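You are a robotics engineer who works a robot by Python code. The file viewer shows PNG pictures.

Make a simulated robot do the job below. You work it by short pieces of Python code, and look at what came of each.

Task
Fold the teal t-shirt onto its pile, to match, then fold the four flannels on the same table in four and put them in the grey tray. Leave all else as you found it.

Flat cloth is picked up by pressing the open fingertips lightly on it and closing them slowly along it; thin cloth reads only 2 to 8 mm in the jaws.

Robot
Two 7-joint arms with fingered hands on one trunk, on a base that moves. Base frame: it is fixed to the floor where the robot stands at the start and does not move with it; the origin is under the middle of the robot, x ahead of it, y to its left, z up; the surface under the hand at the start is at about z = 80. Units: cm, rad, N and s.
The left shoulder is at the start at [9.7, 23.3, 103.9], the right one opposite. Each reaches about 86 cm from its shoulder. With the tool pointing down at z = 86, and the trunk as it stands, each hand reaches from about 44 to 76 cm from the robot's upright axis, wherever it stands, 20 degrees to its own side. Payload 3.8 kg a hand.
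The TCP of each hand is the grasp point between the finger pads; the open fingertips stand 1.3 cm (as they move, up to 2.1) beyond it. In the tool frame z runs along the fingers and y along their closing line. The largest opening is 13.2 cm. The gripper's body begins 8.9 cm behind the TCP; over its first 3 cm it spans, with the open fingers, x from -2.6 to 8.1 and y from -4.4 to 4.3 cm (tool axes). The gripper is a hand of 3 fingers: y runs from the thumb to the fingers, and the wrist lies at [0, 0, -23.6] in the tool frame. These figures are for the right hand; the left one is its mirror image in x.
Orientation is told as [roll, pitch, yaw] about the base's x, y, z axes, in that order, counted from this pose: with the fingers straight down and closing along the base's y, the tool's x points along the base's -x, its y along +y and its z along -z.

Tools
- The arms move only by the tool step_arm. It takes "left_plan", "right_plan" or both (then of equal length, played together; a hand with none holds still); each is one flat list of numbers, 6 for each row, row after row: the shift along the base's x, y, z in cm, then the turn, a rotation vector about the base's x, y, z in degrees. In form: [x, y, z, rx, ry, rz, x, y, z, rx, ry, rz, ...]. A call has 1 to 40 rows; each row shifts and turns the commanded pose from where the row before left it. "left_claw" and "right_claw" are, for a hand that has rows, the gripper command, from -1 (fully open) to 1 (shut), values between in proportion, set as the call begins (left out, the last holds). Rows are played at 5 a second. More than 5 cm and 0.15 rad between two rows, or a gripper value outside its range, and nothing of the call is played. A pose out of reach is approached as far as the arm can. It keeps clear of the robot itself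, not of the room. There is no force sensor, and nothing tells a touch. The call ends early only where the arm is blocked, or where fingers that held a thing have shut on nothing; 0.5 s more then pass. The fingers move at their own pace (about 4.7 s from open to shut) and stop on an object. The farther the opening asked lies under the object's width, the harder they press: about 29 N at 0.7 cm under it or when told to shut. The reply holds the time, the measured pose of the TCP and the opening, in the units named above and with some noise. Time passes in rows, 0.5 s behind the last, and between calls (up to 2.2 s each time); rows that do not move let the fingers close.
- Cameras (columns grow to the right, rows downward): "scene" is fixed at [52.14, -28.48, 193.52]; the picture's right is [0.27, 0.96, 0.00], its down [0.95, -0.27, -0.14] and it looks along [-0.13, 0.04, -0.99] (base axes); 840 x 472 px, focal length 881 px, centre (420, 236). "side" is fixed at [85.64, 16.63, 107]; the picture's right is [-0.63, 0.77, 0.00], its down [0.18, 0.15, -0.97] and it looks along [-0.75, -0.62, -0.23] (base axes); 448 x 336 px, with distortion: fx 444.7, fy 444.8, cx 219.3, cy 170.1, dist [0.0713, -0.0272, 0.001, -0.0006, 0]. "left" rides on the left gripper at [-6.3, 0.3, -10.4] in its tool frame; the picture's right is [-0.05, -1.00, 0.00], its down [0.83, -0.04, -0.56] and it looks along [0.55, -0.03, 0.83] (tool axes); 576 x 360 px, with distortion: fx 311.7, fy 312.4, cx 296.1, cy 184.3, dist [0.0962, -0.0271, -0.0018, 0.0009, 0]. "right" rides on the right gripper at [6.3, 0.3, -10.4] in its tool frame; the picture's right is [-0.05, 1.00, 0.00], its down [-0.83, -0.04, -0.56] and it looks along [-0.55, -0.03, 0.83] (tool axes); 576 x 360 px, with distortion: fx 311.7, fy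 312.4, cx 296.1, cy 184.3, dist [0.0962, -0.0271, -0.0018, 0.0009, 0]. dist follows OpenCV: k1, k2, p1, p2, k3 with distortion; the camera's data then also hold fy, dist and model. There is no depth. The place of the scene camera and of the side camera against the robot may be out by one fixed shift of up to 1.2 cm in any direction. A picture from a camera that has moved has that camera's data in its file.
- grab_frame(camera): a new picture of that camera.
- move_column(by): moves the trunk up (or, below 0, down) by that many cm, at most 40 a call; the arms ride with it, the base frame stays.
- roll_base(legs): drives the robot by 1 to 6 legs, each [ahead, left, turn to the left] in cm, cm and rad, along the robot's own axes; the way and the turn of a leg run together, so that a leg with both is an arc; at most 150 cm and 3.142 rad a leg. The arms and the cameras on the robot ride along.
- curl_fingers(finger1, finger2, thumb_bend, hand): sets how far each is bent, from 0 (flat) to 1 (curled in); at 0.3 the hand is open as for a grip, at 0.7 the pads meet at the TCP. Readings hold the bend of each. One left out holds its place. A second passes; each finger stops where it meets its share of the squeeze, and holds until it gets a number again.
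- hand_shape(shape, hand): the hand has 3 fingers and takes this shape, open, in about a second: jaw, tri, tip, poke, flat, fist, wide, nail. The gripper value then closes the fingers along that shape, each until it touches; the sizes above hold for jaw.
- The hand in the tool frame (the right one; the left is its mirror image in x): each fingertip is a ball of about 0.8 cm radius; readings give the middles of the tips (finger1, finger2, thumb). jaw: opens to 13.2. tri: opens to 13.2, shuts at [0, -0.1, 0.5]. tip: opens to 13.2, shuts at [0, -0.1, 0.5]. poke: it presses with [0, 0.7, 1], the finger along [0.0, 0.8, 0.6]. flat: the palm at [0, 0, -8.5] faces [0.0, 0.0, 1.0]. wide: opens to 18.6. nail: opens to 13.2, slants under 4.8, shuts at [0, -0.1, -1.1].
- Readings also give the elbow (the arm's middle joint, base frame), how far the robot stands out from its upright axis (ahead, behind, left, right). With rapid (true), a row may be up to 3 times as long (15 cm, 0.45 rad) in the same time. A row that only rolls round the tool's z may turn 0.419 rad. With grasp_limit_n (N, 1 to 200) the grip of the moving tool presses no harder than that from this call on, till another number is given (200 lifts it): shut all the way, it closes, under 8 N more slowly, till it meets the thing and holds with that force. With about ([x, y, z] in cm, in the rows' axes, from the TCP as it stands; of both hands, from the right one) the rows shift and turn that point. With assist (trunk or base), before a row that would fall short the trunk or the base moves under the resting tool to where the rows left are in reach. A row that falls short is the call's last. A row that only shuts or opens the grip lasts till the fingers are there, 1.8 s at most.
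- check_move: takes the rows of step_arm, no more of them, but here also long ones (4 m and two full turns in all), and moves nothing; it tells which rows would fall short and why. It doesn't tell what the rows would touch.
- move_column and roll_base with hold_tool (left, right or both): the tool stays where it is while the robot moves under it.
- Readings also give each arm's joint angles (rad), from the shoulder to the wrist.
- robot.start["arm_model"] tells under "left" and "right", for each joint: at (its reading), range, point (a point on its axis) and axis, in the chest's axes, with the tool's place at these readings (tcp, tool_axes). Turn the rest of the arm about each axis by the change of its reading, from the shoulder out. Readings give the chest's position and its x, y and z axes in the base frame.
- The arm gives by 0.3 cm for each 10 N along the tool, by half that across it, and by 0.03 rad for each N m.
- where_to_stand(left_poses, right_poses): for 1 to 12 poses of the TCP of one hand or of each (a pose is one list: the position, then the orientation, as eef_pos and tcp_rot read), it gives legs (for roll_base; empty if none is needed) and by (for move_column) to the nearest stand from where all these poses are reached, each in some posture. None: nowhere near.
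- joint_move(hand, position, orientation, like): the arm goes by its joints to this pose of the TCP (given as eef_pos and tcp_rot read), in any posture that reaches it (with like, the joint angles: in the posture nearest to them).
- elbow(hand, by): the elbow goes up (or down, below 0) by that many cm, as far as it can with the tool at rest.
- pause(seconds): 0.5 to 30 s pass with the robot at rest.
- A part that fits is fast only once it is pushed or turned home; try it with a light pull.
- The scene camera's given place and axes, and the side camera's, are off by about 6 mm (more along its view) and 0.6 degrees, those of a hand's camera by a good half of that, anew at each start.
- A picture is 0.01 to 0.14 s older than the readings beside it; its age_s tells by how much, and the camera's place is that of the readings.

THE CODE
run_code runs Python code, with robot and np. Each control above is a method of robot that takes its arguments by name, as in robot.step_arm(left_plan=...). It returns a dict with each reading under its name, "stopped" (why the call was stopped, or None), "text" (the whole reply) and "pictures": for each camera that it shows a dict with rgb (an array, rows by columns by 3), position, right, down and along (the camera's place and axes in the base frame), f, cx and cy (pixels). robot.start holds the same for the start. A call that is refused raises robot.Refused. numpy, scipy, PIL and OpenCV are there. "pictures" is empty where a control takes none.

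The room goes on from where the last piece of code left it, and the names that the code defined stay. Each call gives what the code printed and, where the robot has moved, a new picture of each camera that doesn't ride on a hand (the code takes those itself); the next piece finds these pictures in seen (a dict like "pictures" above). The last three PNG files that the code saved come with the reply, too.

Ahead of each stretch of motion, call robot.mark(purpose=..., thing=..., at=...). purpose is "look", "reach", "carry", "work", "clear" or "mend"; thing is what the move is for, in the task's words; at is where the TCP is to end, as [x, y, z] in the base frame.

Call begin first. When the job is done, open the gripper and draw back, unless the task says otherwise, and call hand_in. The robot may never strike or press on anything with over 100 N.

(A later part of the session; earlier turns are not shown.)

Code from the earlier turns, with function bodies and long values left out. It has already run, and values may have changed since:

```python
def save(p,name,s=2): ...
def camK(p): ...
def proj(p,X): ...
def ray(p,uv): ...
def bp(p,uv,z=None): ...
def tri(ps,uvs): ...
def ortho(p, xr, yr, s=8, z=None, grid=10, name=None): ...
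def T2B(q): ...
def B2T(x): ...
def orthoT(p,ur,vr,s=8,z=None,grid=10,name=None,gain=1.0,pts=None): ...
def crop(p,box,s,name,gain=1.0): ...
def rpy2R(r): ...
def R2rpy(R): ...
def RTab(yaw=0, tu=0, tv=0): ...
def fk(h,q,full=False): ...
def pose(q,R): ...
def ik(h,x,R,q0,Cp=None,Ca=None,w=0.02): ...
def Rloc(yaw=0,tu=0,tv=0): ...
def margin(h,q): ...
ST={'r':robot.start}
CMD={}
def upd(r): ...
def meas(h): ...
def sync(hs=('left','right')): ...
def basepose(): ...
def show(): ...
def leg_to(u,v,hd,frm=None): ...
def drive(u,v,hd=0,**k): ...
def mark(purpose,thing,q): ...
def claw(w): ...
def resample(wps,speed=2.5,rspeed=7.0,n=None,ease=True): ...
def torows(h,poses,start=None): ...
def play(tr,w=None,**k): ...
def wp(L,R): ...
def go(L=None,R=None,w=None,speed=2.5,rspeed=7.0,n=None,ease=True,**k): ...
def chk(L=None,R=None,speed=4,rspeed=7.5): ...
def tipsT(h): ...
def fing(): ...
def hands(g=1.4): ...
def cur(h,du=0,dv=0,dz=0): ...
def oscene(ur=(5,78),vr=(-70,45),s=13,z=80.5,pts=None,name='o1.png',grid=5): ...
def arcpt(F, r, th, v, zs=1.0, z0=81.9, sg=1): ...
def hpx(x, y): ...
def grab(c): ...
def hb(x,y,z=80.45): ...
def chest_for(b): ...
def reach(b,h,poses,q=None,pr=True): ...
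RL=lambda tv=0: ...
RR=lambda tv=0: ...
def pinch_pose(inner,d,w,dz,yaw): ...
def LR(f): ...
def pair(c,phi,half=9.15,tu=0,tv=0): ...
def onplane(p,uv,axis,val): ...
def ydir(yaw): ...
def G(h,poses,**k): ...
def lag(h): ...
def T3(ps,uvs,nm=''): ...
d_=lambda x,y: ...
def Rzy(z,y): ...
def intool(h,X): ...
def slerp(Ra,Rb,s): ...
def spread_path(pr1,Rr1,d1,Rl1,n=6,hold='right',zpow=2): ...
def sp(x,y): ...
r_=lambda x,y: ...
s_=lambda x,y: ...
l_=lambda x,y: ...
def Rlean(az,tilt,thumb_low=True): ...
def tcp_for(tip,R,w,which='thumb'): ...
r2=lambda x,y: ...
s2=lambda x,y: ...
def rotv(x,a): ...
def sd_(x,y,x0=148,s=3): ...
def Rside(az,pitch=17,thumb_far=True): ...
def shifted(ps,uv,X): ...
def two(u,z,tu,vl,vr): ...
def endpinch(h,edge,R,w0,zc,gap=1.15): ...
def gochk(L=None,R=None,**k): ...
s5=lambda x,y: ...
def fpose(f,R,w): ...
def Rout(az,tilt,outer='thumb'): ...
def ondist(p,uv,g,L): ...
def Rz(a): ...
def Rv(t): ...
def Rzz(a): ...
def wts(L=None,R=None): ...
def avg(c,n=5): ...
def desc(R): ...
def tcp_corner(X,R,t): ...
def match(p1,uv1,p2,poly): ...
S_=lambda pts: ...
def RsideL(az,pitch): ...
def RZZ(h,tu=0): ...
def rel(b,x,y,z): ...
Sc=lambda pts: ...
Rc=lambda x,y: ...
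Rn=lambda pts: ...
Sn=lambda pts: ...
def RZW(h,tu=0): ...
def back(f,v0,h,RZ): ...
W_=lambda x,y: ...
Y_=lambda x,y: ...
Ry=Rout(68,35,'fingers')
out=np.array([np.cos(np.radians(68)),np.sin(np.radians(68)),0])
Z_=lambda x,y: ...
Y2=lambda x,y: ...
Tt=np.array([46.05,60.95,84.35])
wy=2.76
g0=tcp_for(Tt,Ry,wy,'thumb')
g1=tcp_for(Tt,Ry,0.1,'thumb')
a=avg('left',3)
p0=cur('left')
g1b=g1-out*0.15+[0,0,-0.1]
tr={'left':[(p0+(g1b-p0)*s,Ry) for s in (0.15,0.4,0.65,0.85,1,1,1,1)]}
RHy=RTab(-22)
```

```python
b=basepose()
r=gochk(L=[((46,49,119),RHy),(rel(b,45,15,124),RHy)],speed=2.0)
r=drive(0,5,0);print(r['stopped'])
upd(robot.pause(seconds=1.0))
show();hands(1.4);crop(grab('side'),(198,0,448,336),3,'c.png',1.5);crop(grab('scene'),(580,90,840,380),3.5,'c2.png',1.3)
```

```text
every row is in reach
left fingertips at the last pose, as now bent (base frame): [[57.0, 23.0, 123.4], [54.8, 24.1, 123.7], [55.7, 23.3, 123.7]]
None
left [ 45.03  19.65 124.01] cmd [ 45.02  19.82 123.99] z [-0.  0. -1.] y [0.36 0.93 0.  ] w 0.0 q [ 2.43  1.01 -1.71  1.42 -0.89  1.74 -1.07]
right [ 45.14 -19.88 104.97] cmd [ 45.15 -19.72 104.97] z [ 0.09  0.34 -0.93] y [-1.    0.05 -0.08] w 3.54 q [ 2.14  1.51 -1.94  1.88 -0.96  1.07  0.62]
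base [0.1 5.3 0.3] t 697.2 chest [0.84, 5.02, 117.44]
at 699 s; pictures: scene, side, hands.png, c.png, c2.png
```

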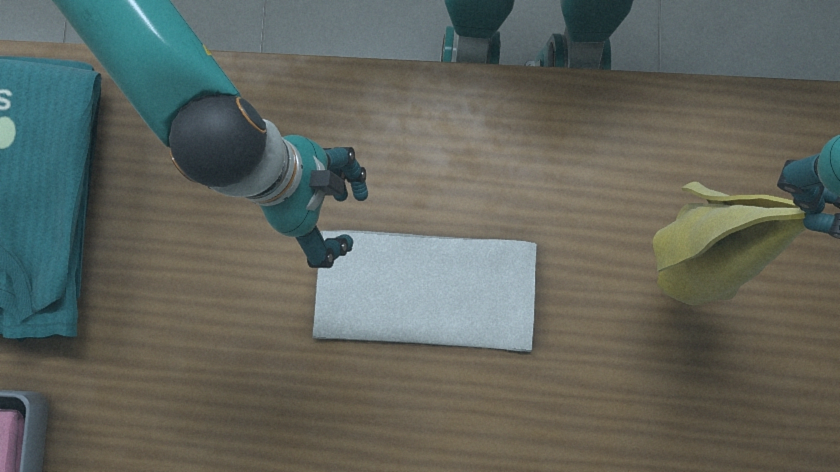

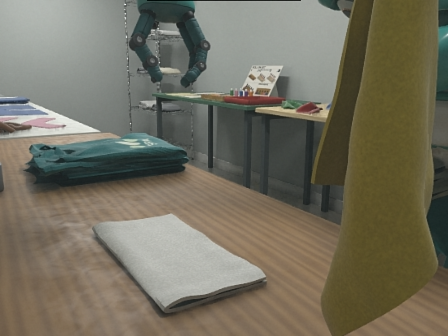

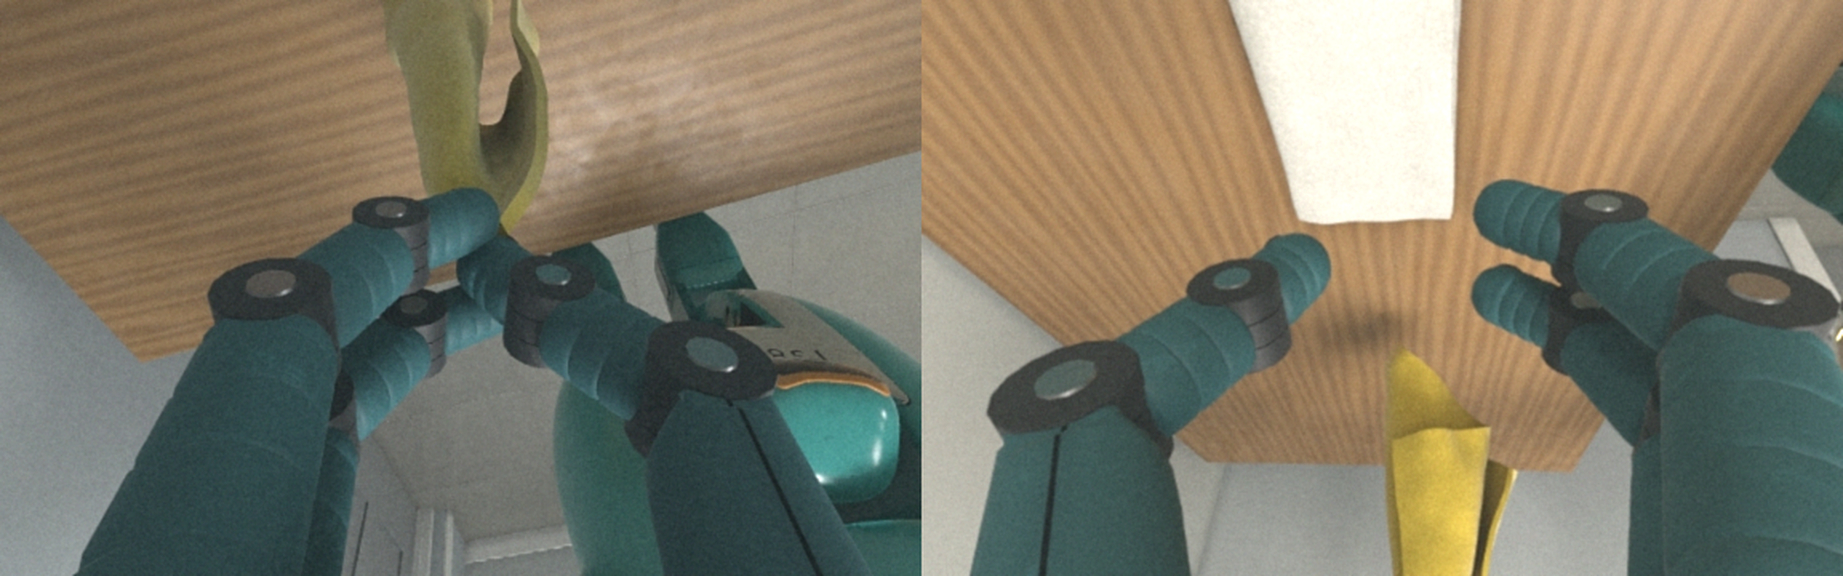

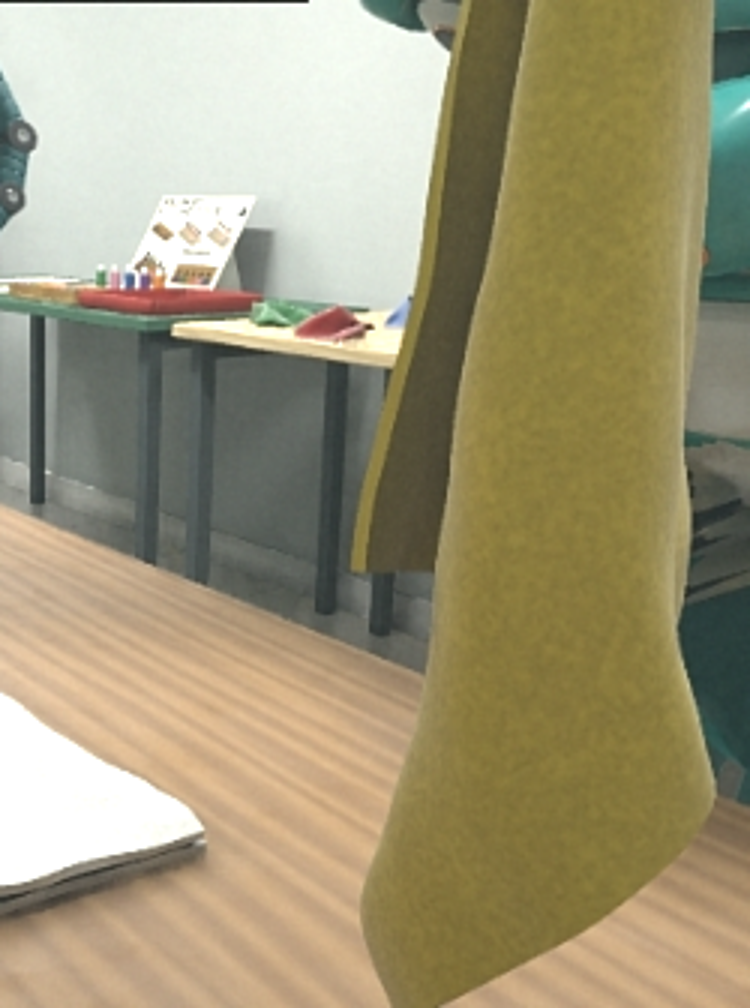

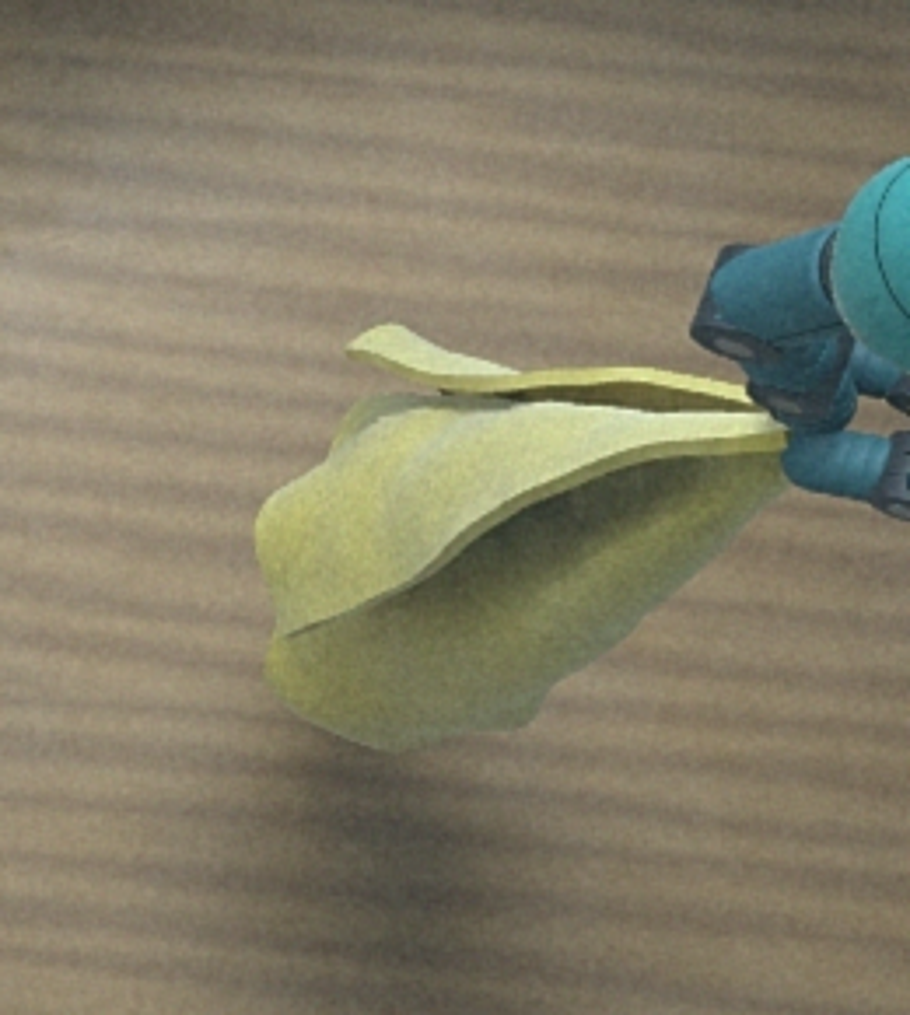

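```python
show();fing()
ps=grab('scene');pd=grab('side');pr_=grab('right');pl_=grab('left')
crop(ps,(630,160,840,320),6,'c2.png',1.4);crop(pr_,(260,200,400,360),7,'c3.png',1.3);crop(pd,(268,0,448,336),3,'c.png',1.8)
```

```text
left [ 45.03  19.65 124.01] cmd [ 45.02  19.82 123.99] z [-0.  0. -1.] y [0.36 0.93 0.  ] w 0.0 q [ 2.43  1.01 -1.71  1.42 -0.89  1.74 -1.07]
right [ 45.14 -19.88 104.97] cmd [ 45.15 -19.72 104.97] z [ 0.09  0.34 -0.93] y [-1.    0.05 -0.08] w 3.54 q [ 2.14  1.51 -1.94  1.88 -0.96  1.07  0.62]
base [0.1 5.3 0.3] t 697.2 chest [0.84, 5.02, 117.44]
left [[-1.19, 0.52, 0.59], [1.18, -0.1, 0.24], [0.03, -0.09, 0.3]] [0.71, 0.74, 0.7]
right [[1.17, 2.5, 0.51], [-1.2, 2.62, 0.53], [0.05, -2.72, 0.35]] [0.59, 0.59, 0.59]
at 701 s; pictures: c2.png, c3.png, c.png
```

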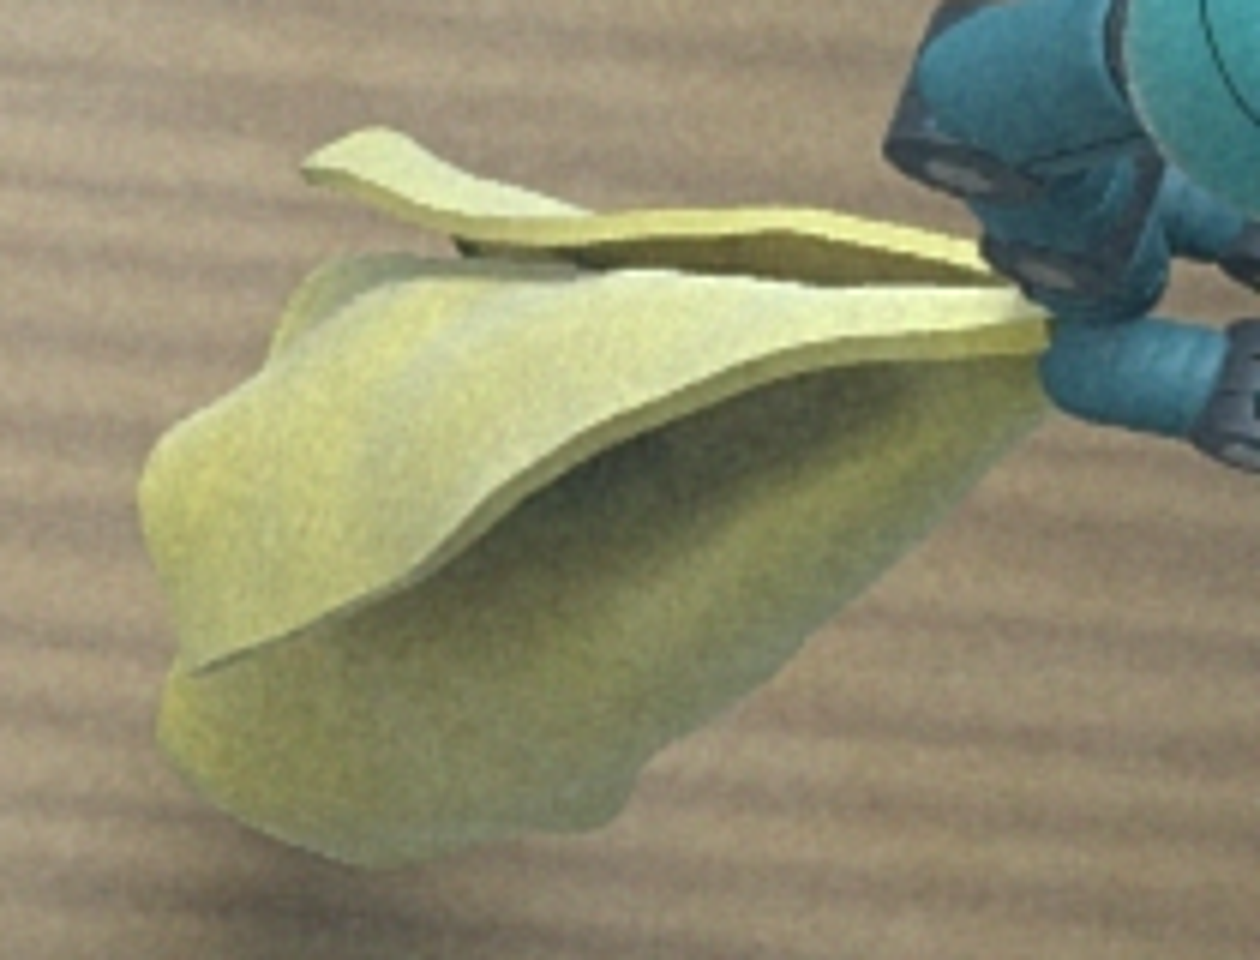

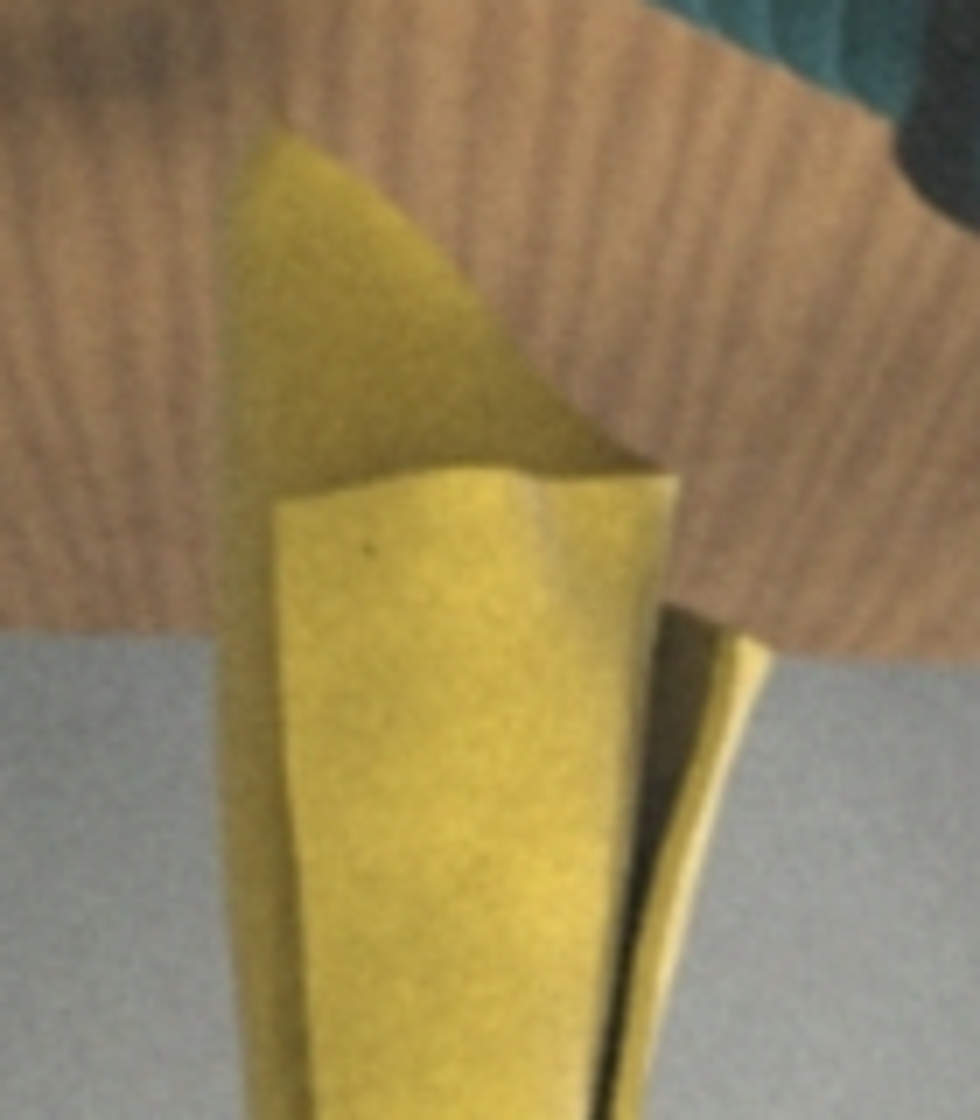

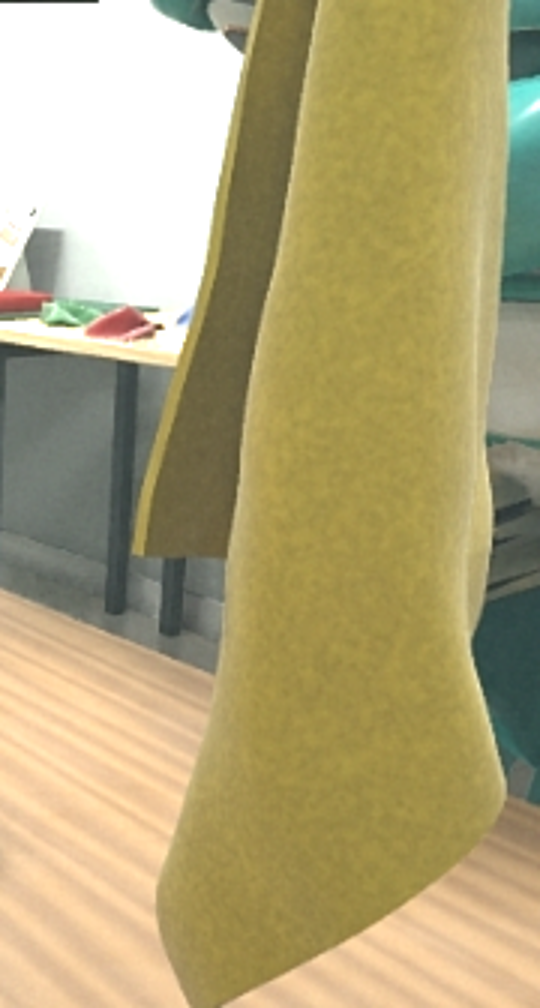

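```python
pl,Rl=meas('left')
Sy=lambda x,y:(630+x/6-.5,160+y/6-.5)
Ry_=lambda x,y:(260+x/7-.5,200+y/7-.5)
ps2=dict(ps);ps2['position']=np.array(ps['position'])+T2B(np.array([0.6,-0.6,0]))
for nm,s,q in (('F1',(192,673),(275,502)),('F1 bend',(145,490),(500,468)),('F1 fold',(350,258),(678,478)),('F2',(303,172),(732,634)),('F2 low',(380,128),(772,655))):
    X=T3([ps2,pr_],[Sy(*s),Ry_(*q)],nm);print('   rel',(X-pl).round(1),round(np.linalg.norm(X-pl),1))
X=T3([ps2,pd],[Sy(192,673),(268+138/3-.5,555/3-.5)],'F1 side');print((X-pl).round(1))
e=[Sy(*q) for q in [(303,175),(370,195),(440,228),(520,237),(600,228),(700,220),(790,218)]]
for q in [(715,720),(690,820),(650,950),(628,1100)]:
    err,X,m=match(pr_,Ry_(*q),ps2,e);print('F2 edge',q,round(err,2),(X-pl).round(1))
e=[Sy(*q) for q in [(192,673),(300,630),(410,580),(500,500),(600,435),(750,370)]]
for q in [(282,650),(295,820),(312,1100)]:
    err,X,m=match(pr_,Ry_(*q),ps2,e);print('F1 edge',q,round(err,2),(X-pl).round(1))
crop(pl_,(200,0,400,200),5,'c.png',1.6)
```

```text
F1 [48.4 14.6 96.2] [0.13 0.13]
   rel [  3.4  -5.  -27.8] 28.5
F1 bend [44.4 14.  95.5] [0.44 0.44]
   rel [ -0.6  -5.7 -28.5] 29.1
F1 fold [40.  18.2 94. ] [0.07 0.07]
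   rel [ -5.   -1.5 -30. ] 30.4
F2 [39.3 16.1 98. ] [0.1 0.1]
   rel [ -5.8  -3.6 -26. ] 26.9
F2 low [38.3 17.5 97.9] [0.1 0.1]
   rel [ -6.7  -2.1 -26.1] 27.0
F1 side [48.2 14.7 96.5] [0.16 0.16]
[  3.2  -5.  -27.5]
F2 edge (715, 720) 0.01 [ -5.3  -3.  -24.5]
F2 edge (690, 820) 0.01 [ -4.7  -3.  -22.7]
F2 edge (650, 950) 0.0 [ -3.8  -2.5 -20.4]
F2 edge (628, 1100) 0.0 [ -3.3  -1.9 -18.1]
F1 edge (282, 650) 0.0 [  3.2  -4.9 -24.9]
F1 edge (295, 820) 0.01 [  2.9  -4.3 -22. ]
F1 edge (312, 1100) 0.05 [  2.4  -3.9 -17.5]
at 701 s; pictures: c.png
```

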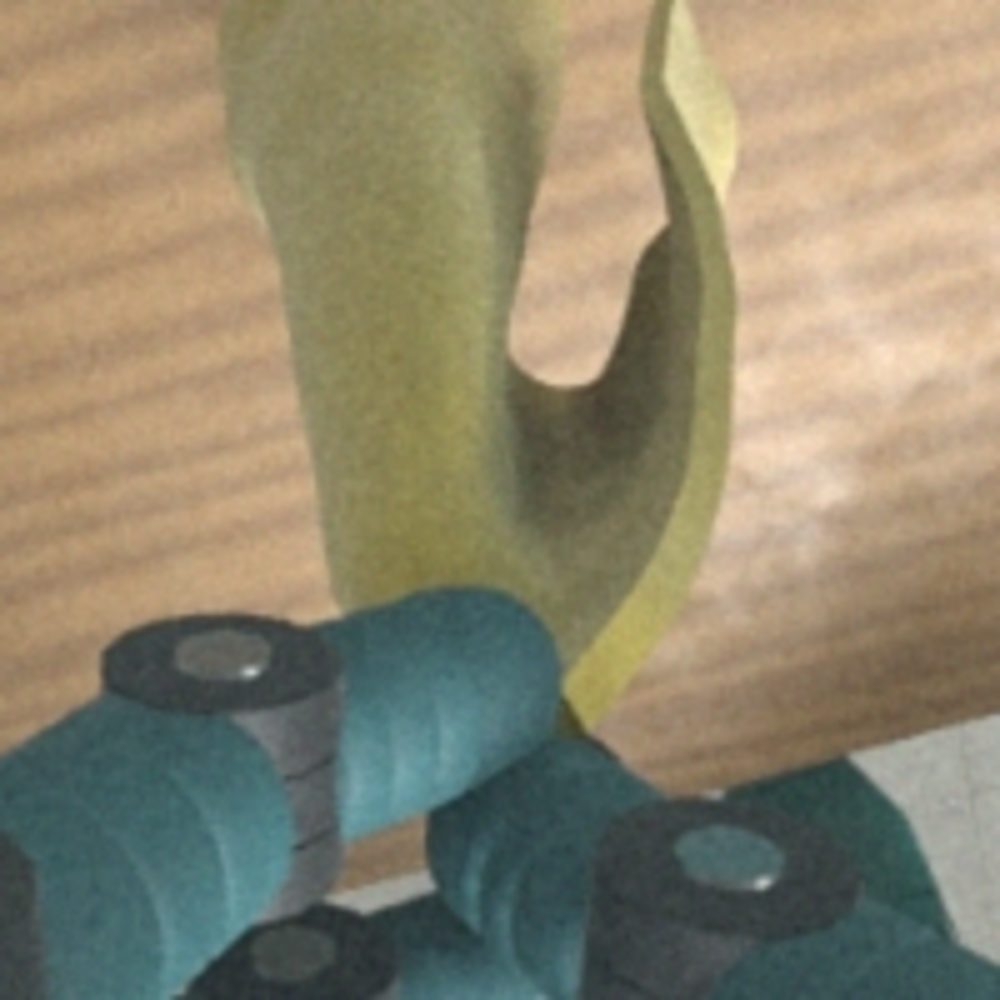

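```python
dy=-66
F1=np.array([46,19.7,124.])+rotv(np.array([3.3,-5.0,-27.6]),dy);print(F1)
mark('reach','second corner of the yellow flannel',F1)
Rgr=Rside(108,12)
pr,Rr_c=CMD['right']
wait=tcp_corner(F1,Rgr,[1.6,0,8.0]);print(wait)
RHy2=RTab(-22+dy)
pl,Rl=CMD['left']
Lp=[((45.5,19.75,124),slerp(Rl,RHy2,.5)),((46,19.7,124),RHy2)]
Rp=[(0.5*(pr+wait)+[0,0,0.5],slerp(Rr_c,Rgr,.55)),(wait,Rgr)]
r=gochk(Lp,Rp,w={'right':3.6},speed=2.0,rspeed=4.5)
upd(robot.pause(seconds=1.0))
show();print(B2T(np.array(ST['r']['right_elbow'])))
ps=grab('scene');pd=grab('side');pr_=dict(grab('right'))
crop(ps,(540,130,840,330),4.5,'c2.png',1.4);crop(pr_,(130,0,480,300),3.3,'c3.png',1.4);crop(pd,(198,0,448,336),3,'c.png',1.7)
```

```text
[42.77450363 14.65161677 96.4       ]
[45.08982029  7.52580481 99.62832969]
every row is in reach
left fingertips at the last pose, as now bent (base frame): [[50.0, 2.5, 123.4], [50.1, 5.0, 123.7], [49.8, 3.9, 123.7]]
right fingertips at the last pose, as now bent (base frame): [[42.6, -7.2, 98.3], [42.5, -6.7, 100.7], [47.8, -7.1, 99.5]]
left [ 46.07  19.51 123.98] cmd [ 46.   19.7 124. ] z [ 0.  0. -1.] y [1.   0.04 0.  ] w 0.0 q [ 2.29  0.99 -1.5   1.37 -1.    1.82 -2.19]
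right [45.06  7.37 99.63] cmd [45.09  7.53 99.63] z [-0.3   0.93 -0.21] y [-0.95 -0.3  -0.  ] w 3.66 q [ 1.42  0.87 -1.46  1.43 -0.1   0.98 -0.25]
base [0.1 5.3 0.3] t 706.2 chest [0.79, 5.01, 117.53]
[ 31.54306107 -34.20122072 114.21      ]
at 707 s; pictures: scene, side, c2.png, c3.png, c.png
```

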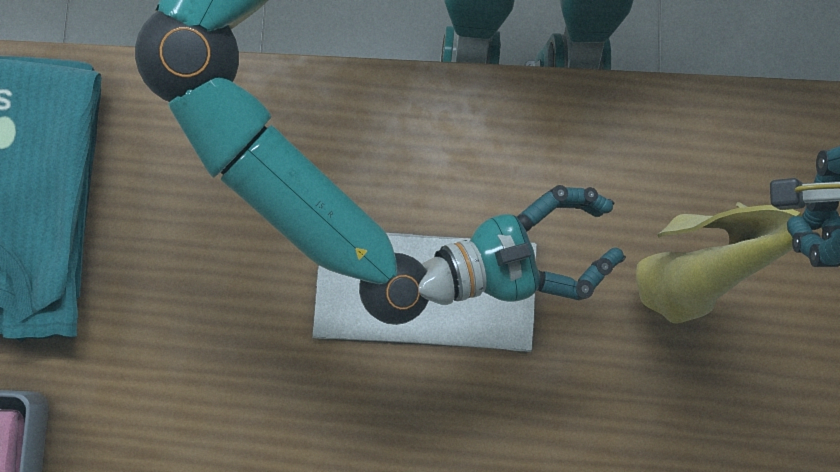

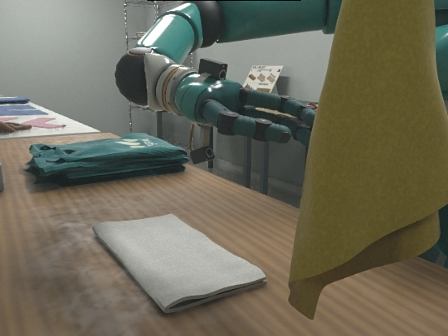

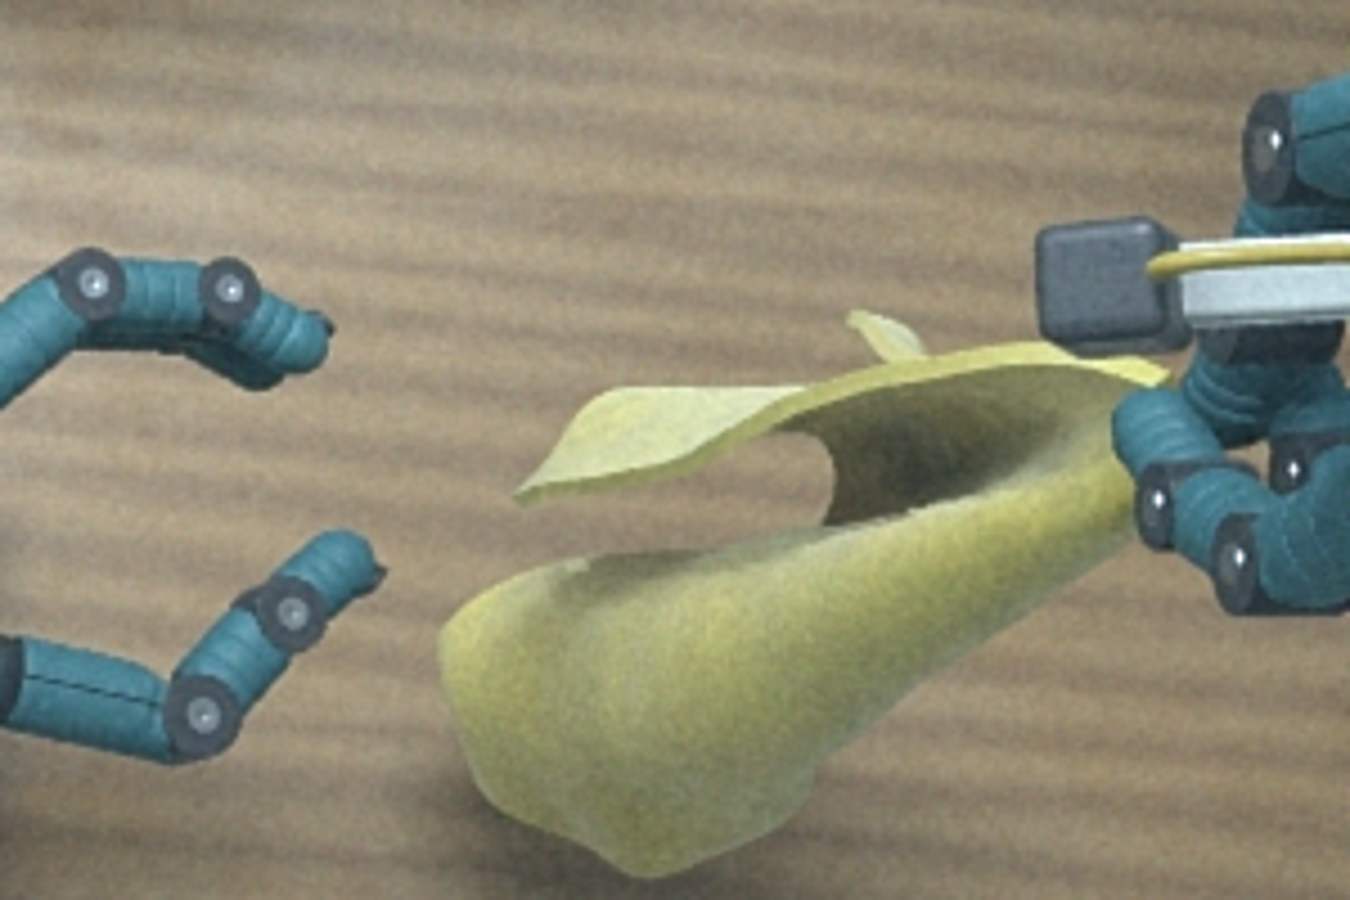

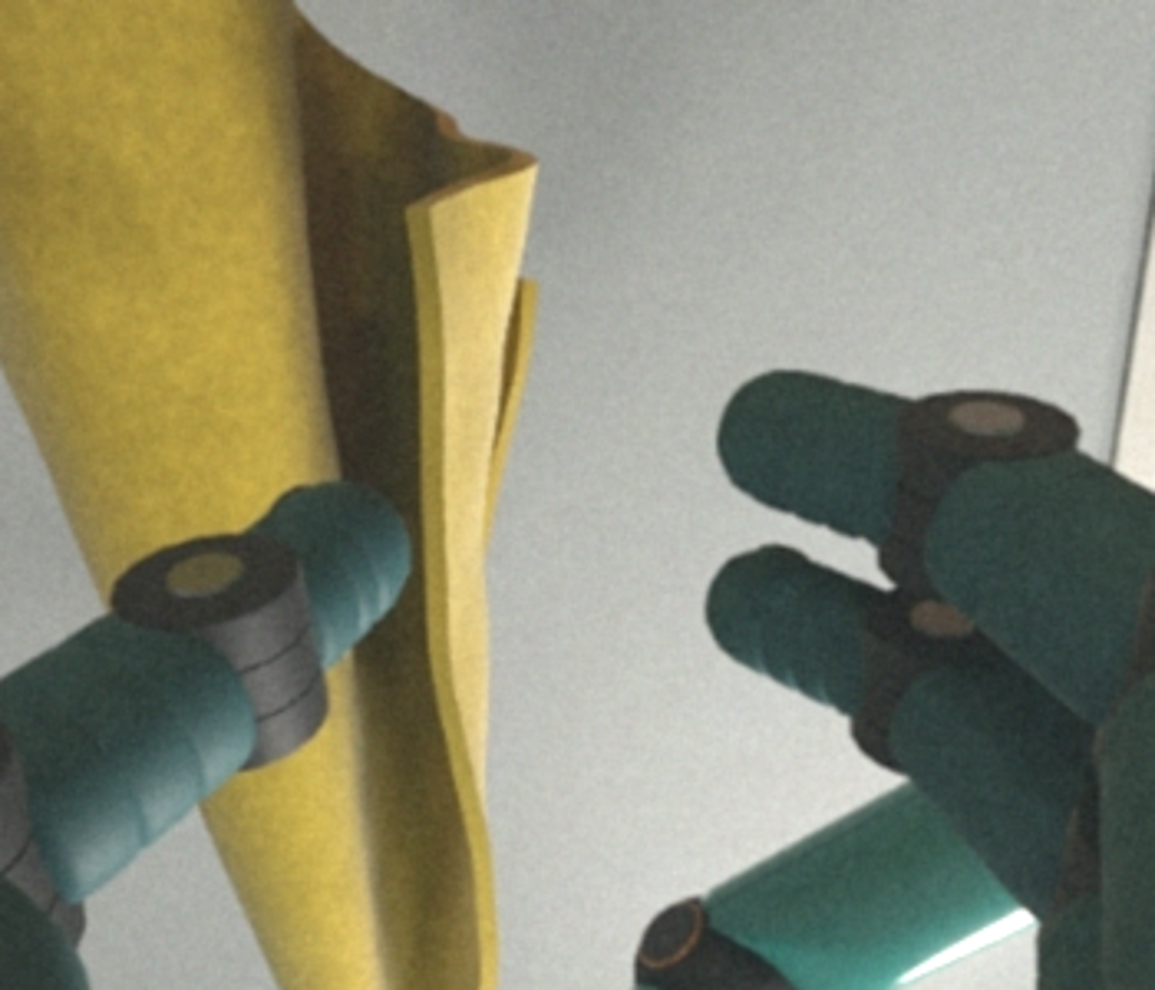

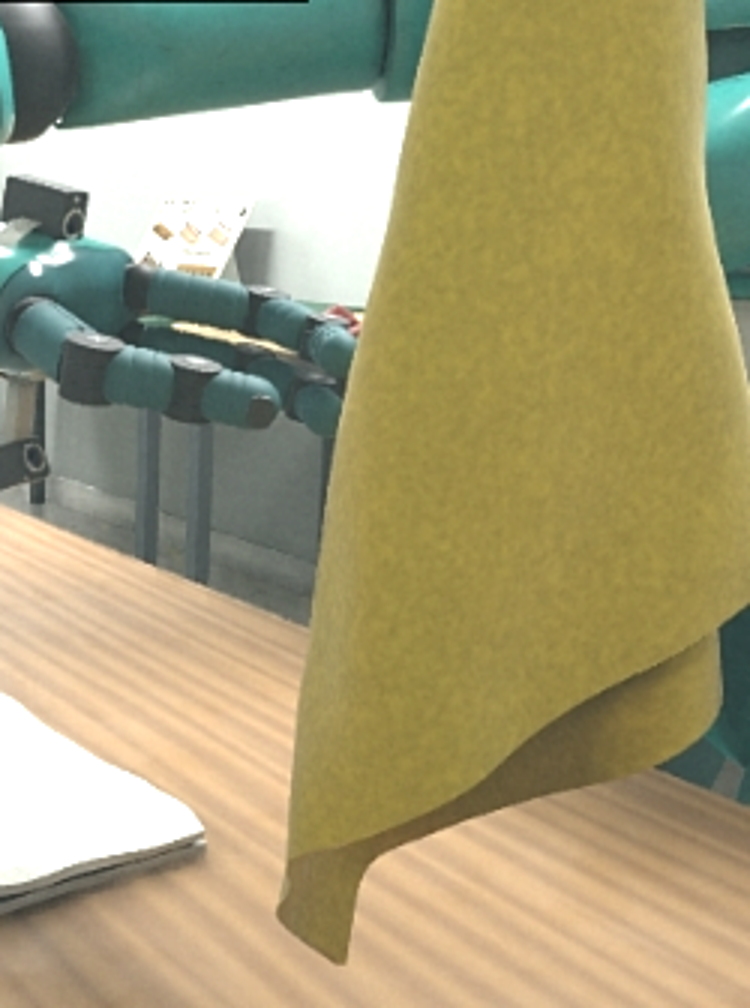

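```python
tp=tipsT('right')
Sy=lambda x,y:(540+x/4.5-.5,130+y/4.5-.5);Rq_=lambda x,y:(130+x/3.3-.5,y/3.3-.5)
ps2=shifted(ps,Sy(340,563),tp[2])
F1=T3([ps2,pr_],[Sy(520,497),Rq_(418,207)],'F1');print(intool('right',F1))
Lw=T3([ps2,pr_],[Sy(612,390),Rq_(535,160)],'low edge');print(Lw-F1)
err,Up,m=match(pr_,Rq_(430,400),ps2,[Sy(*q) for q in [(520,497),(600,482),(690,462),(780,412)]]);print('up',err,Up-F1)
e1=(Up-F1)/np.linalg.norm(Up-F1);e2=(Lw-F1)/np.linalg.norm(Lw-F1);dg=(e1+e2)/np.linalg.norm(e1+e2);print(e1,e2,dg,e1@e2)
Rgr=Rside(112,12)
pad=F1+2.1*dg
tg=tcp_corner(pad,Rgr,[0,-0.5,0.5]);print(tg,(Rgr.T@T2B(F1-tg)).round(1))
zt=B2T(Rgr[:,2])
if np.linalg.norm(F1-[42.8,14.6,96.4])<2.5 and abs(e1@e2)<0.4:
    r=gochk(R=[(tg-zt*4,Rgr),(tg,Rgr)],w=3.2,speed=1.4,rspeed=5)
    show()
    crop(grab('scene'),(580,160,780,310),6,'c2.png',1.4);crop(grab('right'),(150,0,450,290),3.5,'c3.png',1.4)
```

```text
shift [ 1.01 -0.78 -0.3 ]
F1 [45.1 13.7 95.8] [0.07 0.07]
[ 2.5 -2.   6.7]
low edge [42.3 16.2 95.1] [0.06 0.06]
[-2.79518145  2.45990231 -0.64149946]
up 0.007962834323891377 [-0.54509785  3.288854    3.54340095]
[-0.11204204  0.6760069   0.72832771] [-0.73979535  0.65105766 -0.16978444] [-0.50918862  0.79325724  0.33387109] 0.39934894109584107
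[43.76481726 14.76409889 96.5658222 ] [ 1.1 -0.9 -1.3]
at 707 s; pictures: none, as the robot has not moved
```

```python
dg=np.array([-0.6,0.54,0.59])
Rgr=Rside(117,12)
pad=F1+2.1*dg
tg=tcp_corner(pad,Rgr,[0,-0.2,0.5]);print(tg,(Rgr.T@T2B(F1-tg)).round(1))
zt=B2T(Rgr[:,2])
r=gochk(R=[(tg-zt*4,Rgr),(tg,Rgr)],w=3.2,speed=1.4,rspeed=5)
show()
crop(grab('scene'),(580,160,780,310),6,'c2.png',1.4);crop(grab('right'),(150,0,450,290),3.5,'c3.png',1.4)
```

```text
[43.89832857 14.34645728 97.10369291] [ 1.5 -0.8 -0.8]
every row is in reach
right fingertips at the last pose, as now bent (base frame): [[43.6, -0.7, 95.8], [43.5, -0.2, 98.1], [48.8, 0.2, 97.0]]
left [ 46.07  19.51 123.97] cmd [ 46.   19.7 124. ] z [ 0.  0. -1.] y [1.   0.04 0.  ] w 0.0 q [ 2.29  0.99 -1.5   1.37 -1.    1.82 -2.19]
right [43.83 14.21 97.05] cmd [43.9  14.35 97.1 ] z [-0.44  0.87 -0.21] y [-0.89 -0.45  0.  ] w 3.21 q [ 1.44  0.6  -1.47  1.17 -0.15  1.12 -0.26]
base [0.1 5.3 0.3] t 709.0 chest [0.79, 5.01, 117.53]
at 710 s; pictures: scene, side, c2.png, c3.png
```

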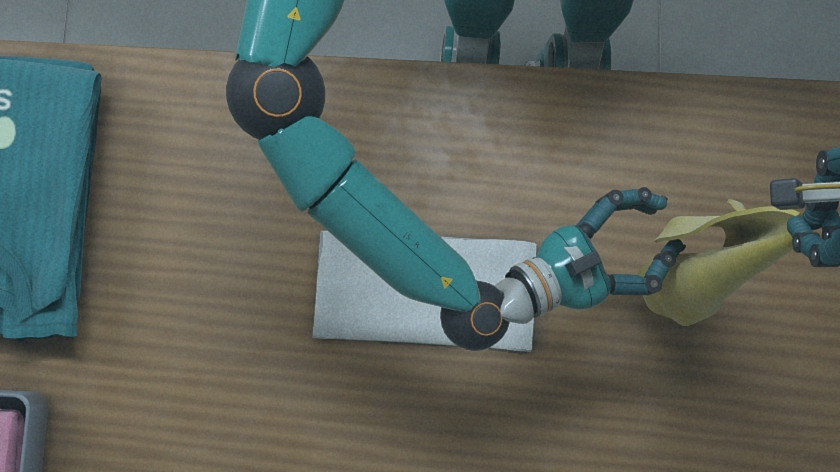

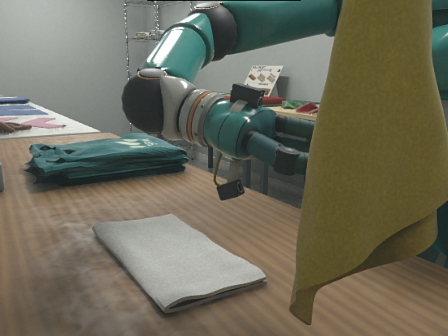

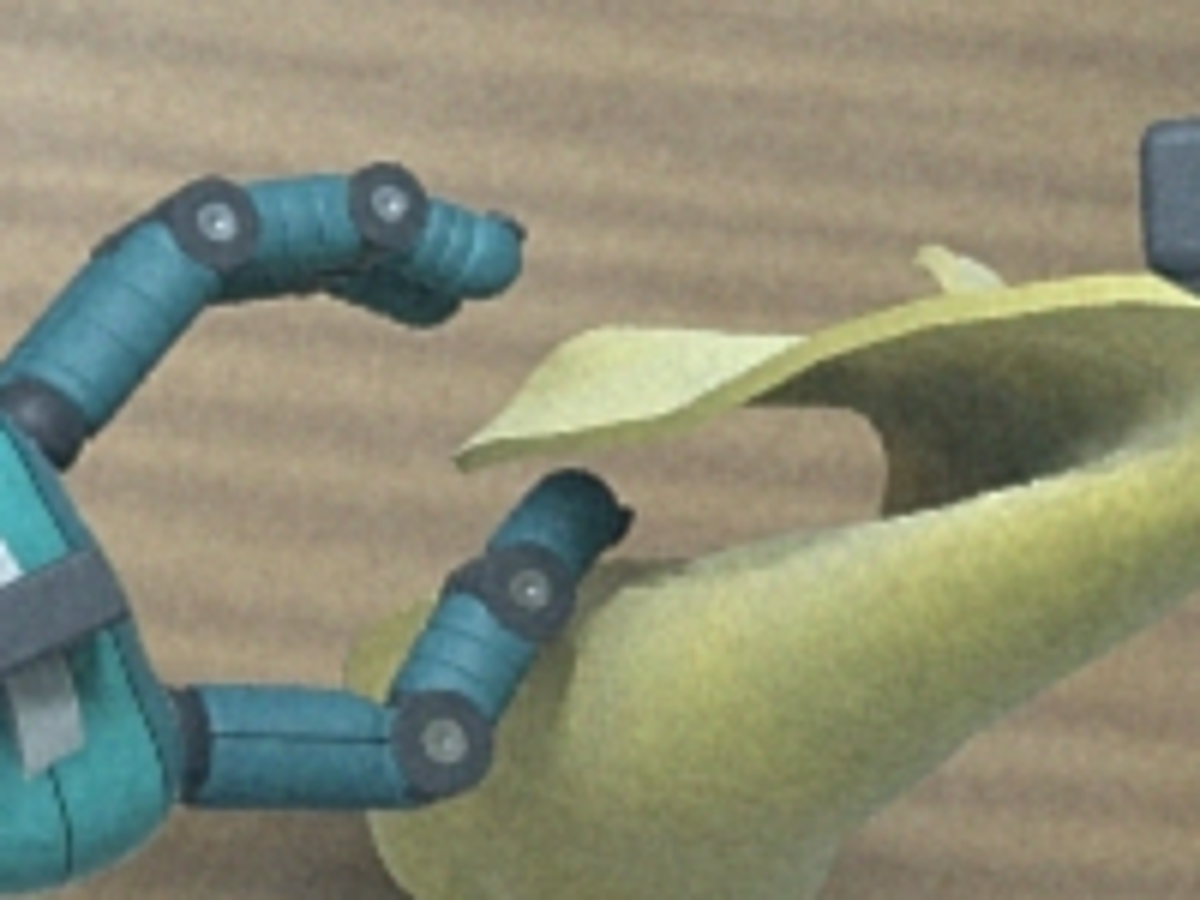

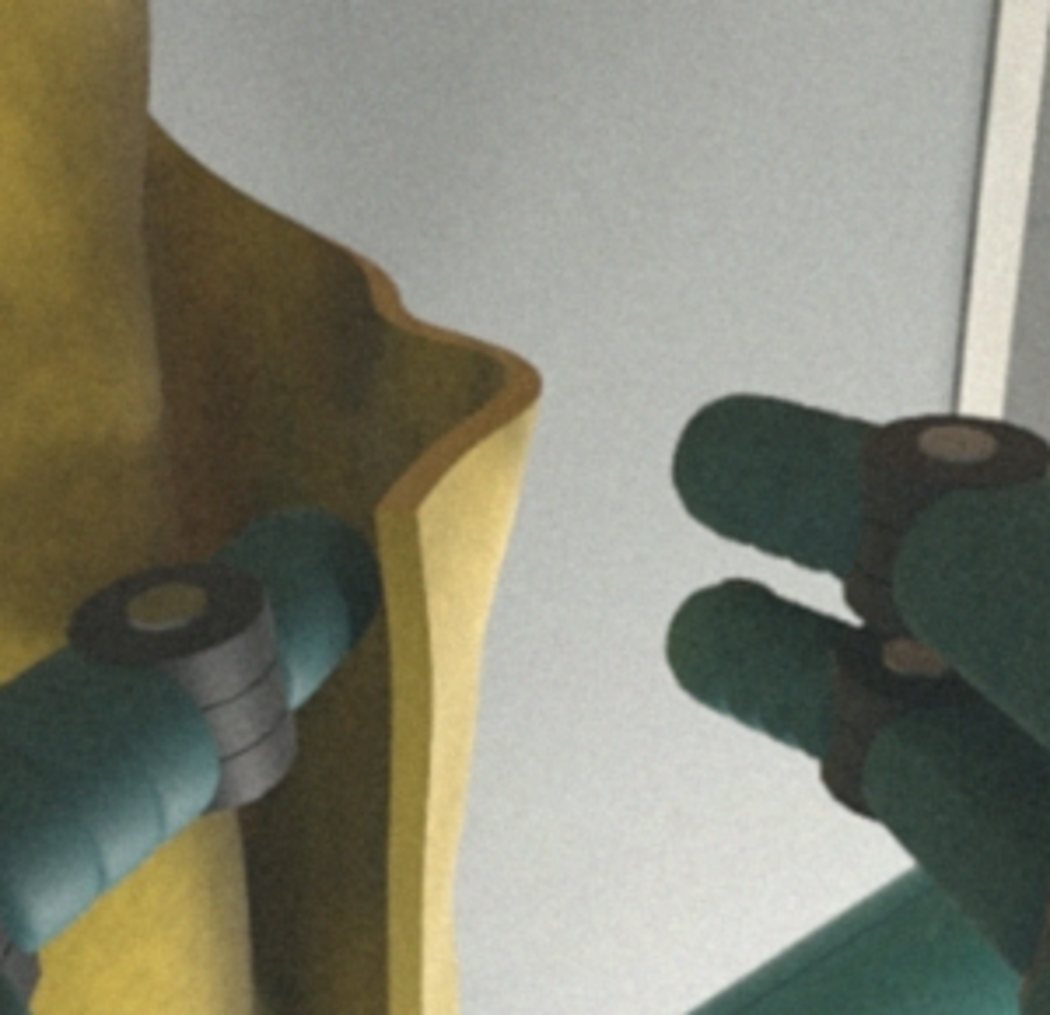

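```python
p=cur('right')+B2T(Rgr@np.array([0,-0.5,0.65]))
r=go(R=[(p,None)],n=2,ease=False)
r=go(R=[(p,None)],w=0,n=7,ease=False)
show();fing()
crop(grab('scene'),(580,160,840,310),5,'c2.png',1.4);crop(grab('right'),(150,0,450,290),3.5,'c3.png',1.4);crop(grab('left'),(150,0,450,260),3.5,'c.png',1.6)
print(np.linalg.norm(meas('left')[0]-meas('right')[0]))
```

```text
left [ 46.07  19.51 123.96] cmd [ 46.   19.7 124. ] z [ 0.  0. -1.] y [1.   0.04 0.  ] w 0.0 q [ 2.29  0.99 -1.5   1.38 -1.    1.82 -2.19]
right [44.03 14.95 96.91] cmd [44.06 15.14 96.97] z [-0.44  0.87 -0.21] y [-0.89 -0.45  0.  ] w 0.0 q [ 1.45  0.58 -1.46  1.15 -0.16  1.12 -0.26]
base [0.1 5.3 0.3] t 713.5 chest [0.79, 5.01, 117.53]
left [[-1.17, 0.54, 0.68], [1.17, -0.16, 0.3], [0.02, 0.12, 0.19]] [0.71, 0.74, 0.7]
right [[1.28, 0.47, 0.6], [-1.25, 0.81, 0.59], [-0.03, -0.49, 0.47]] [0.71, 0.7, 0.7]
27.507517154407083
at 714 s; pictures: scene, side, c2.png, c3.png, c.png
```

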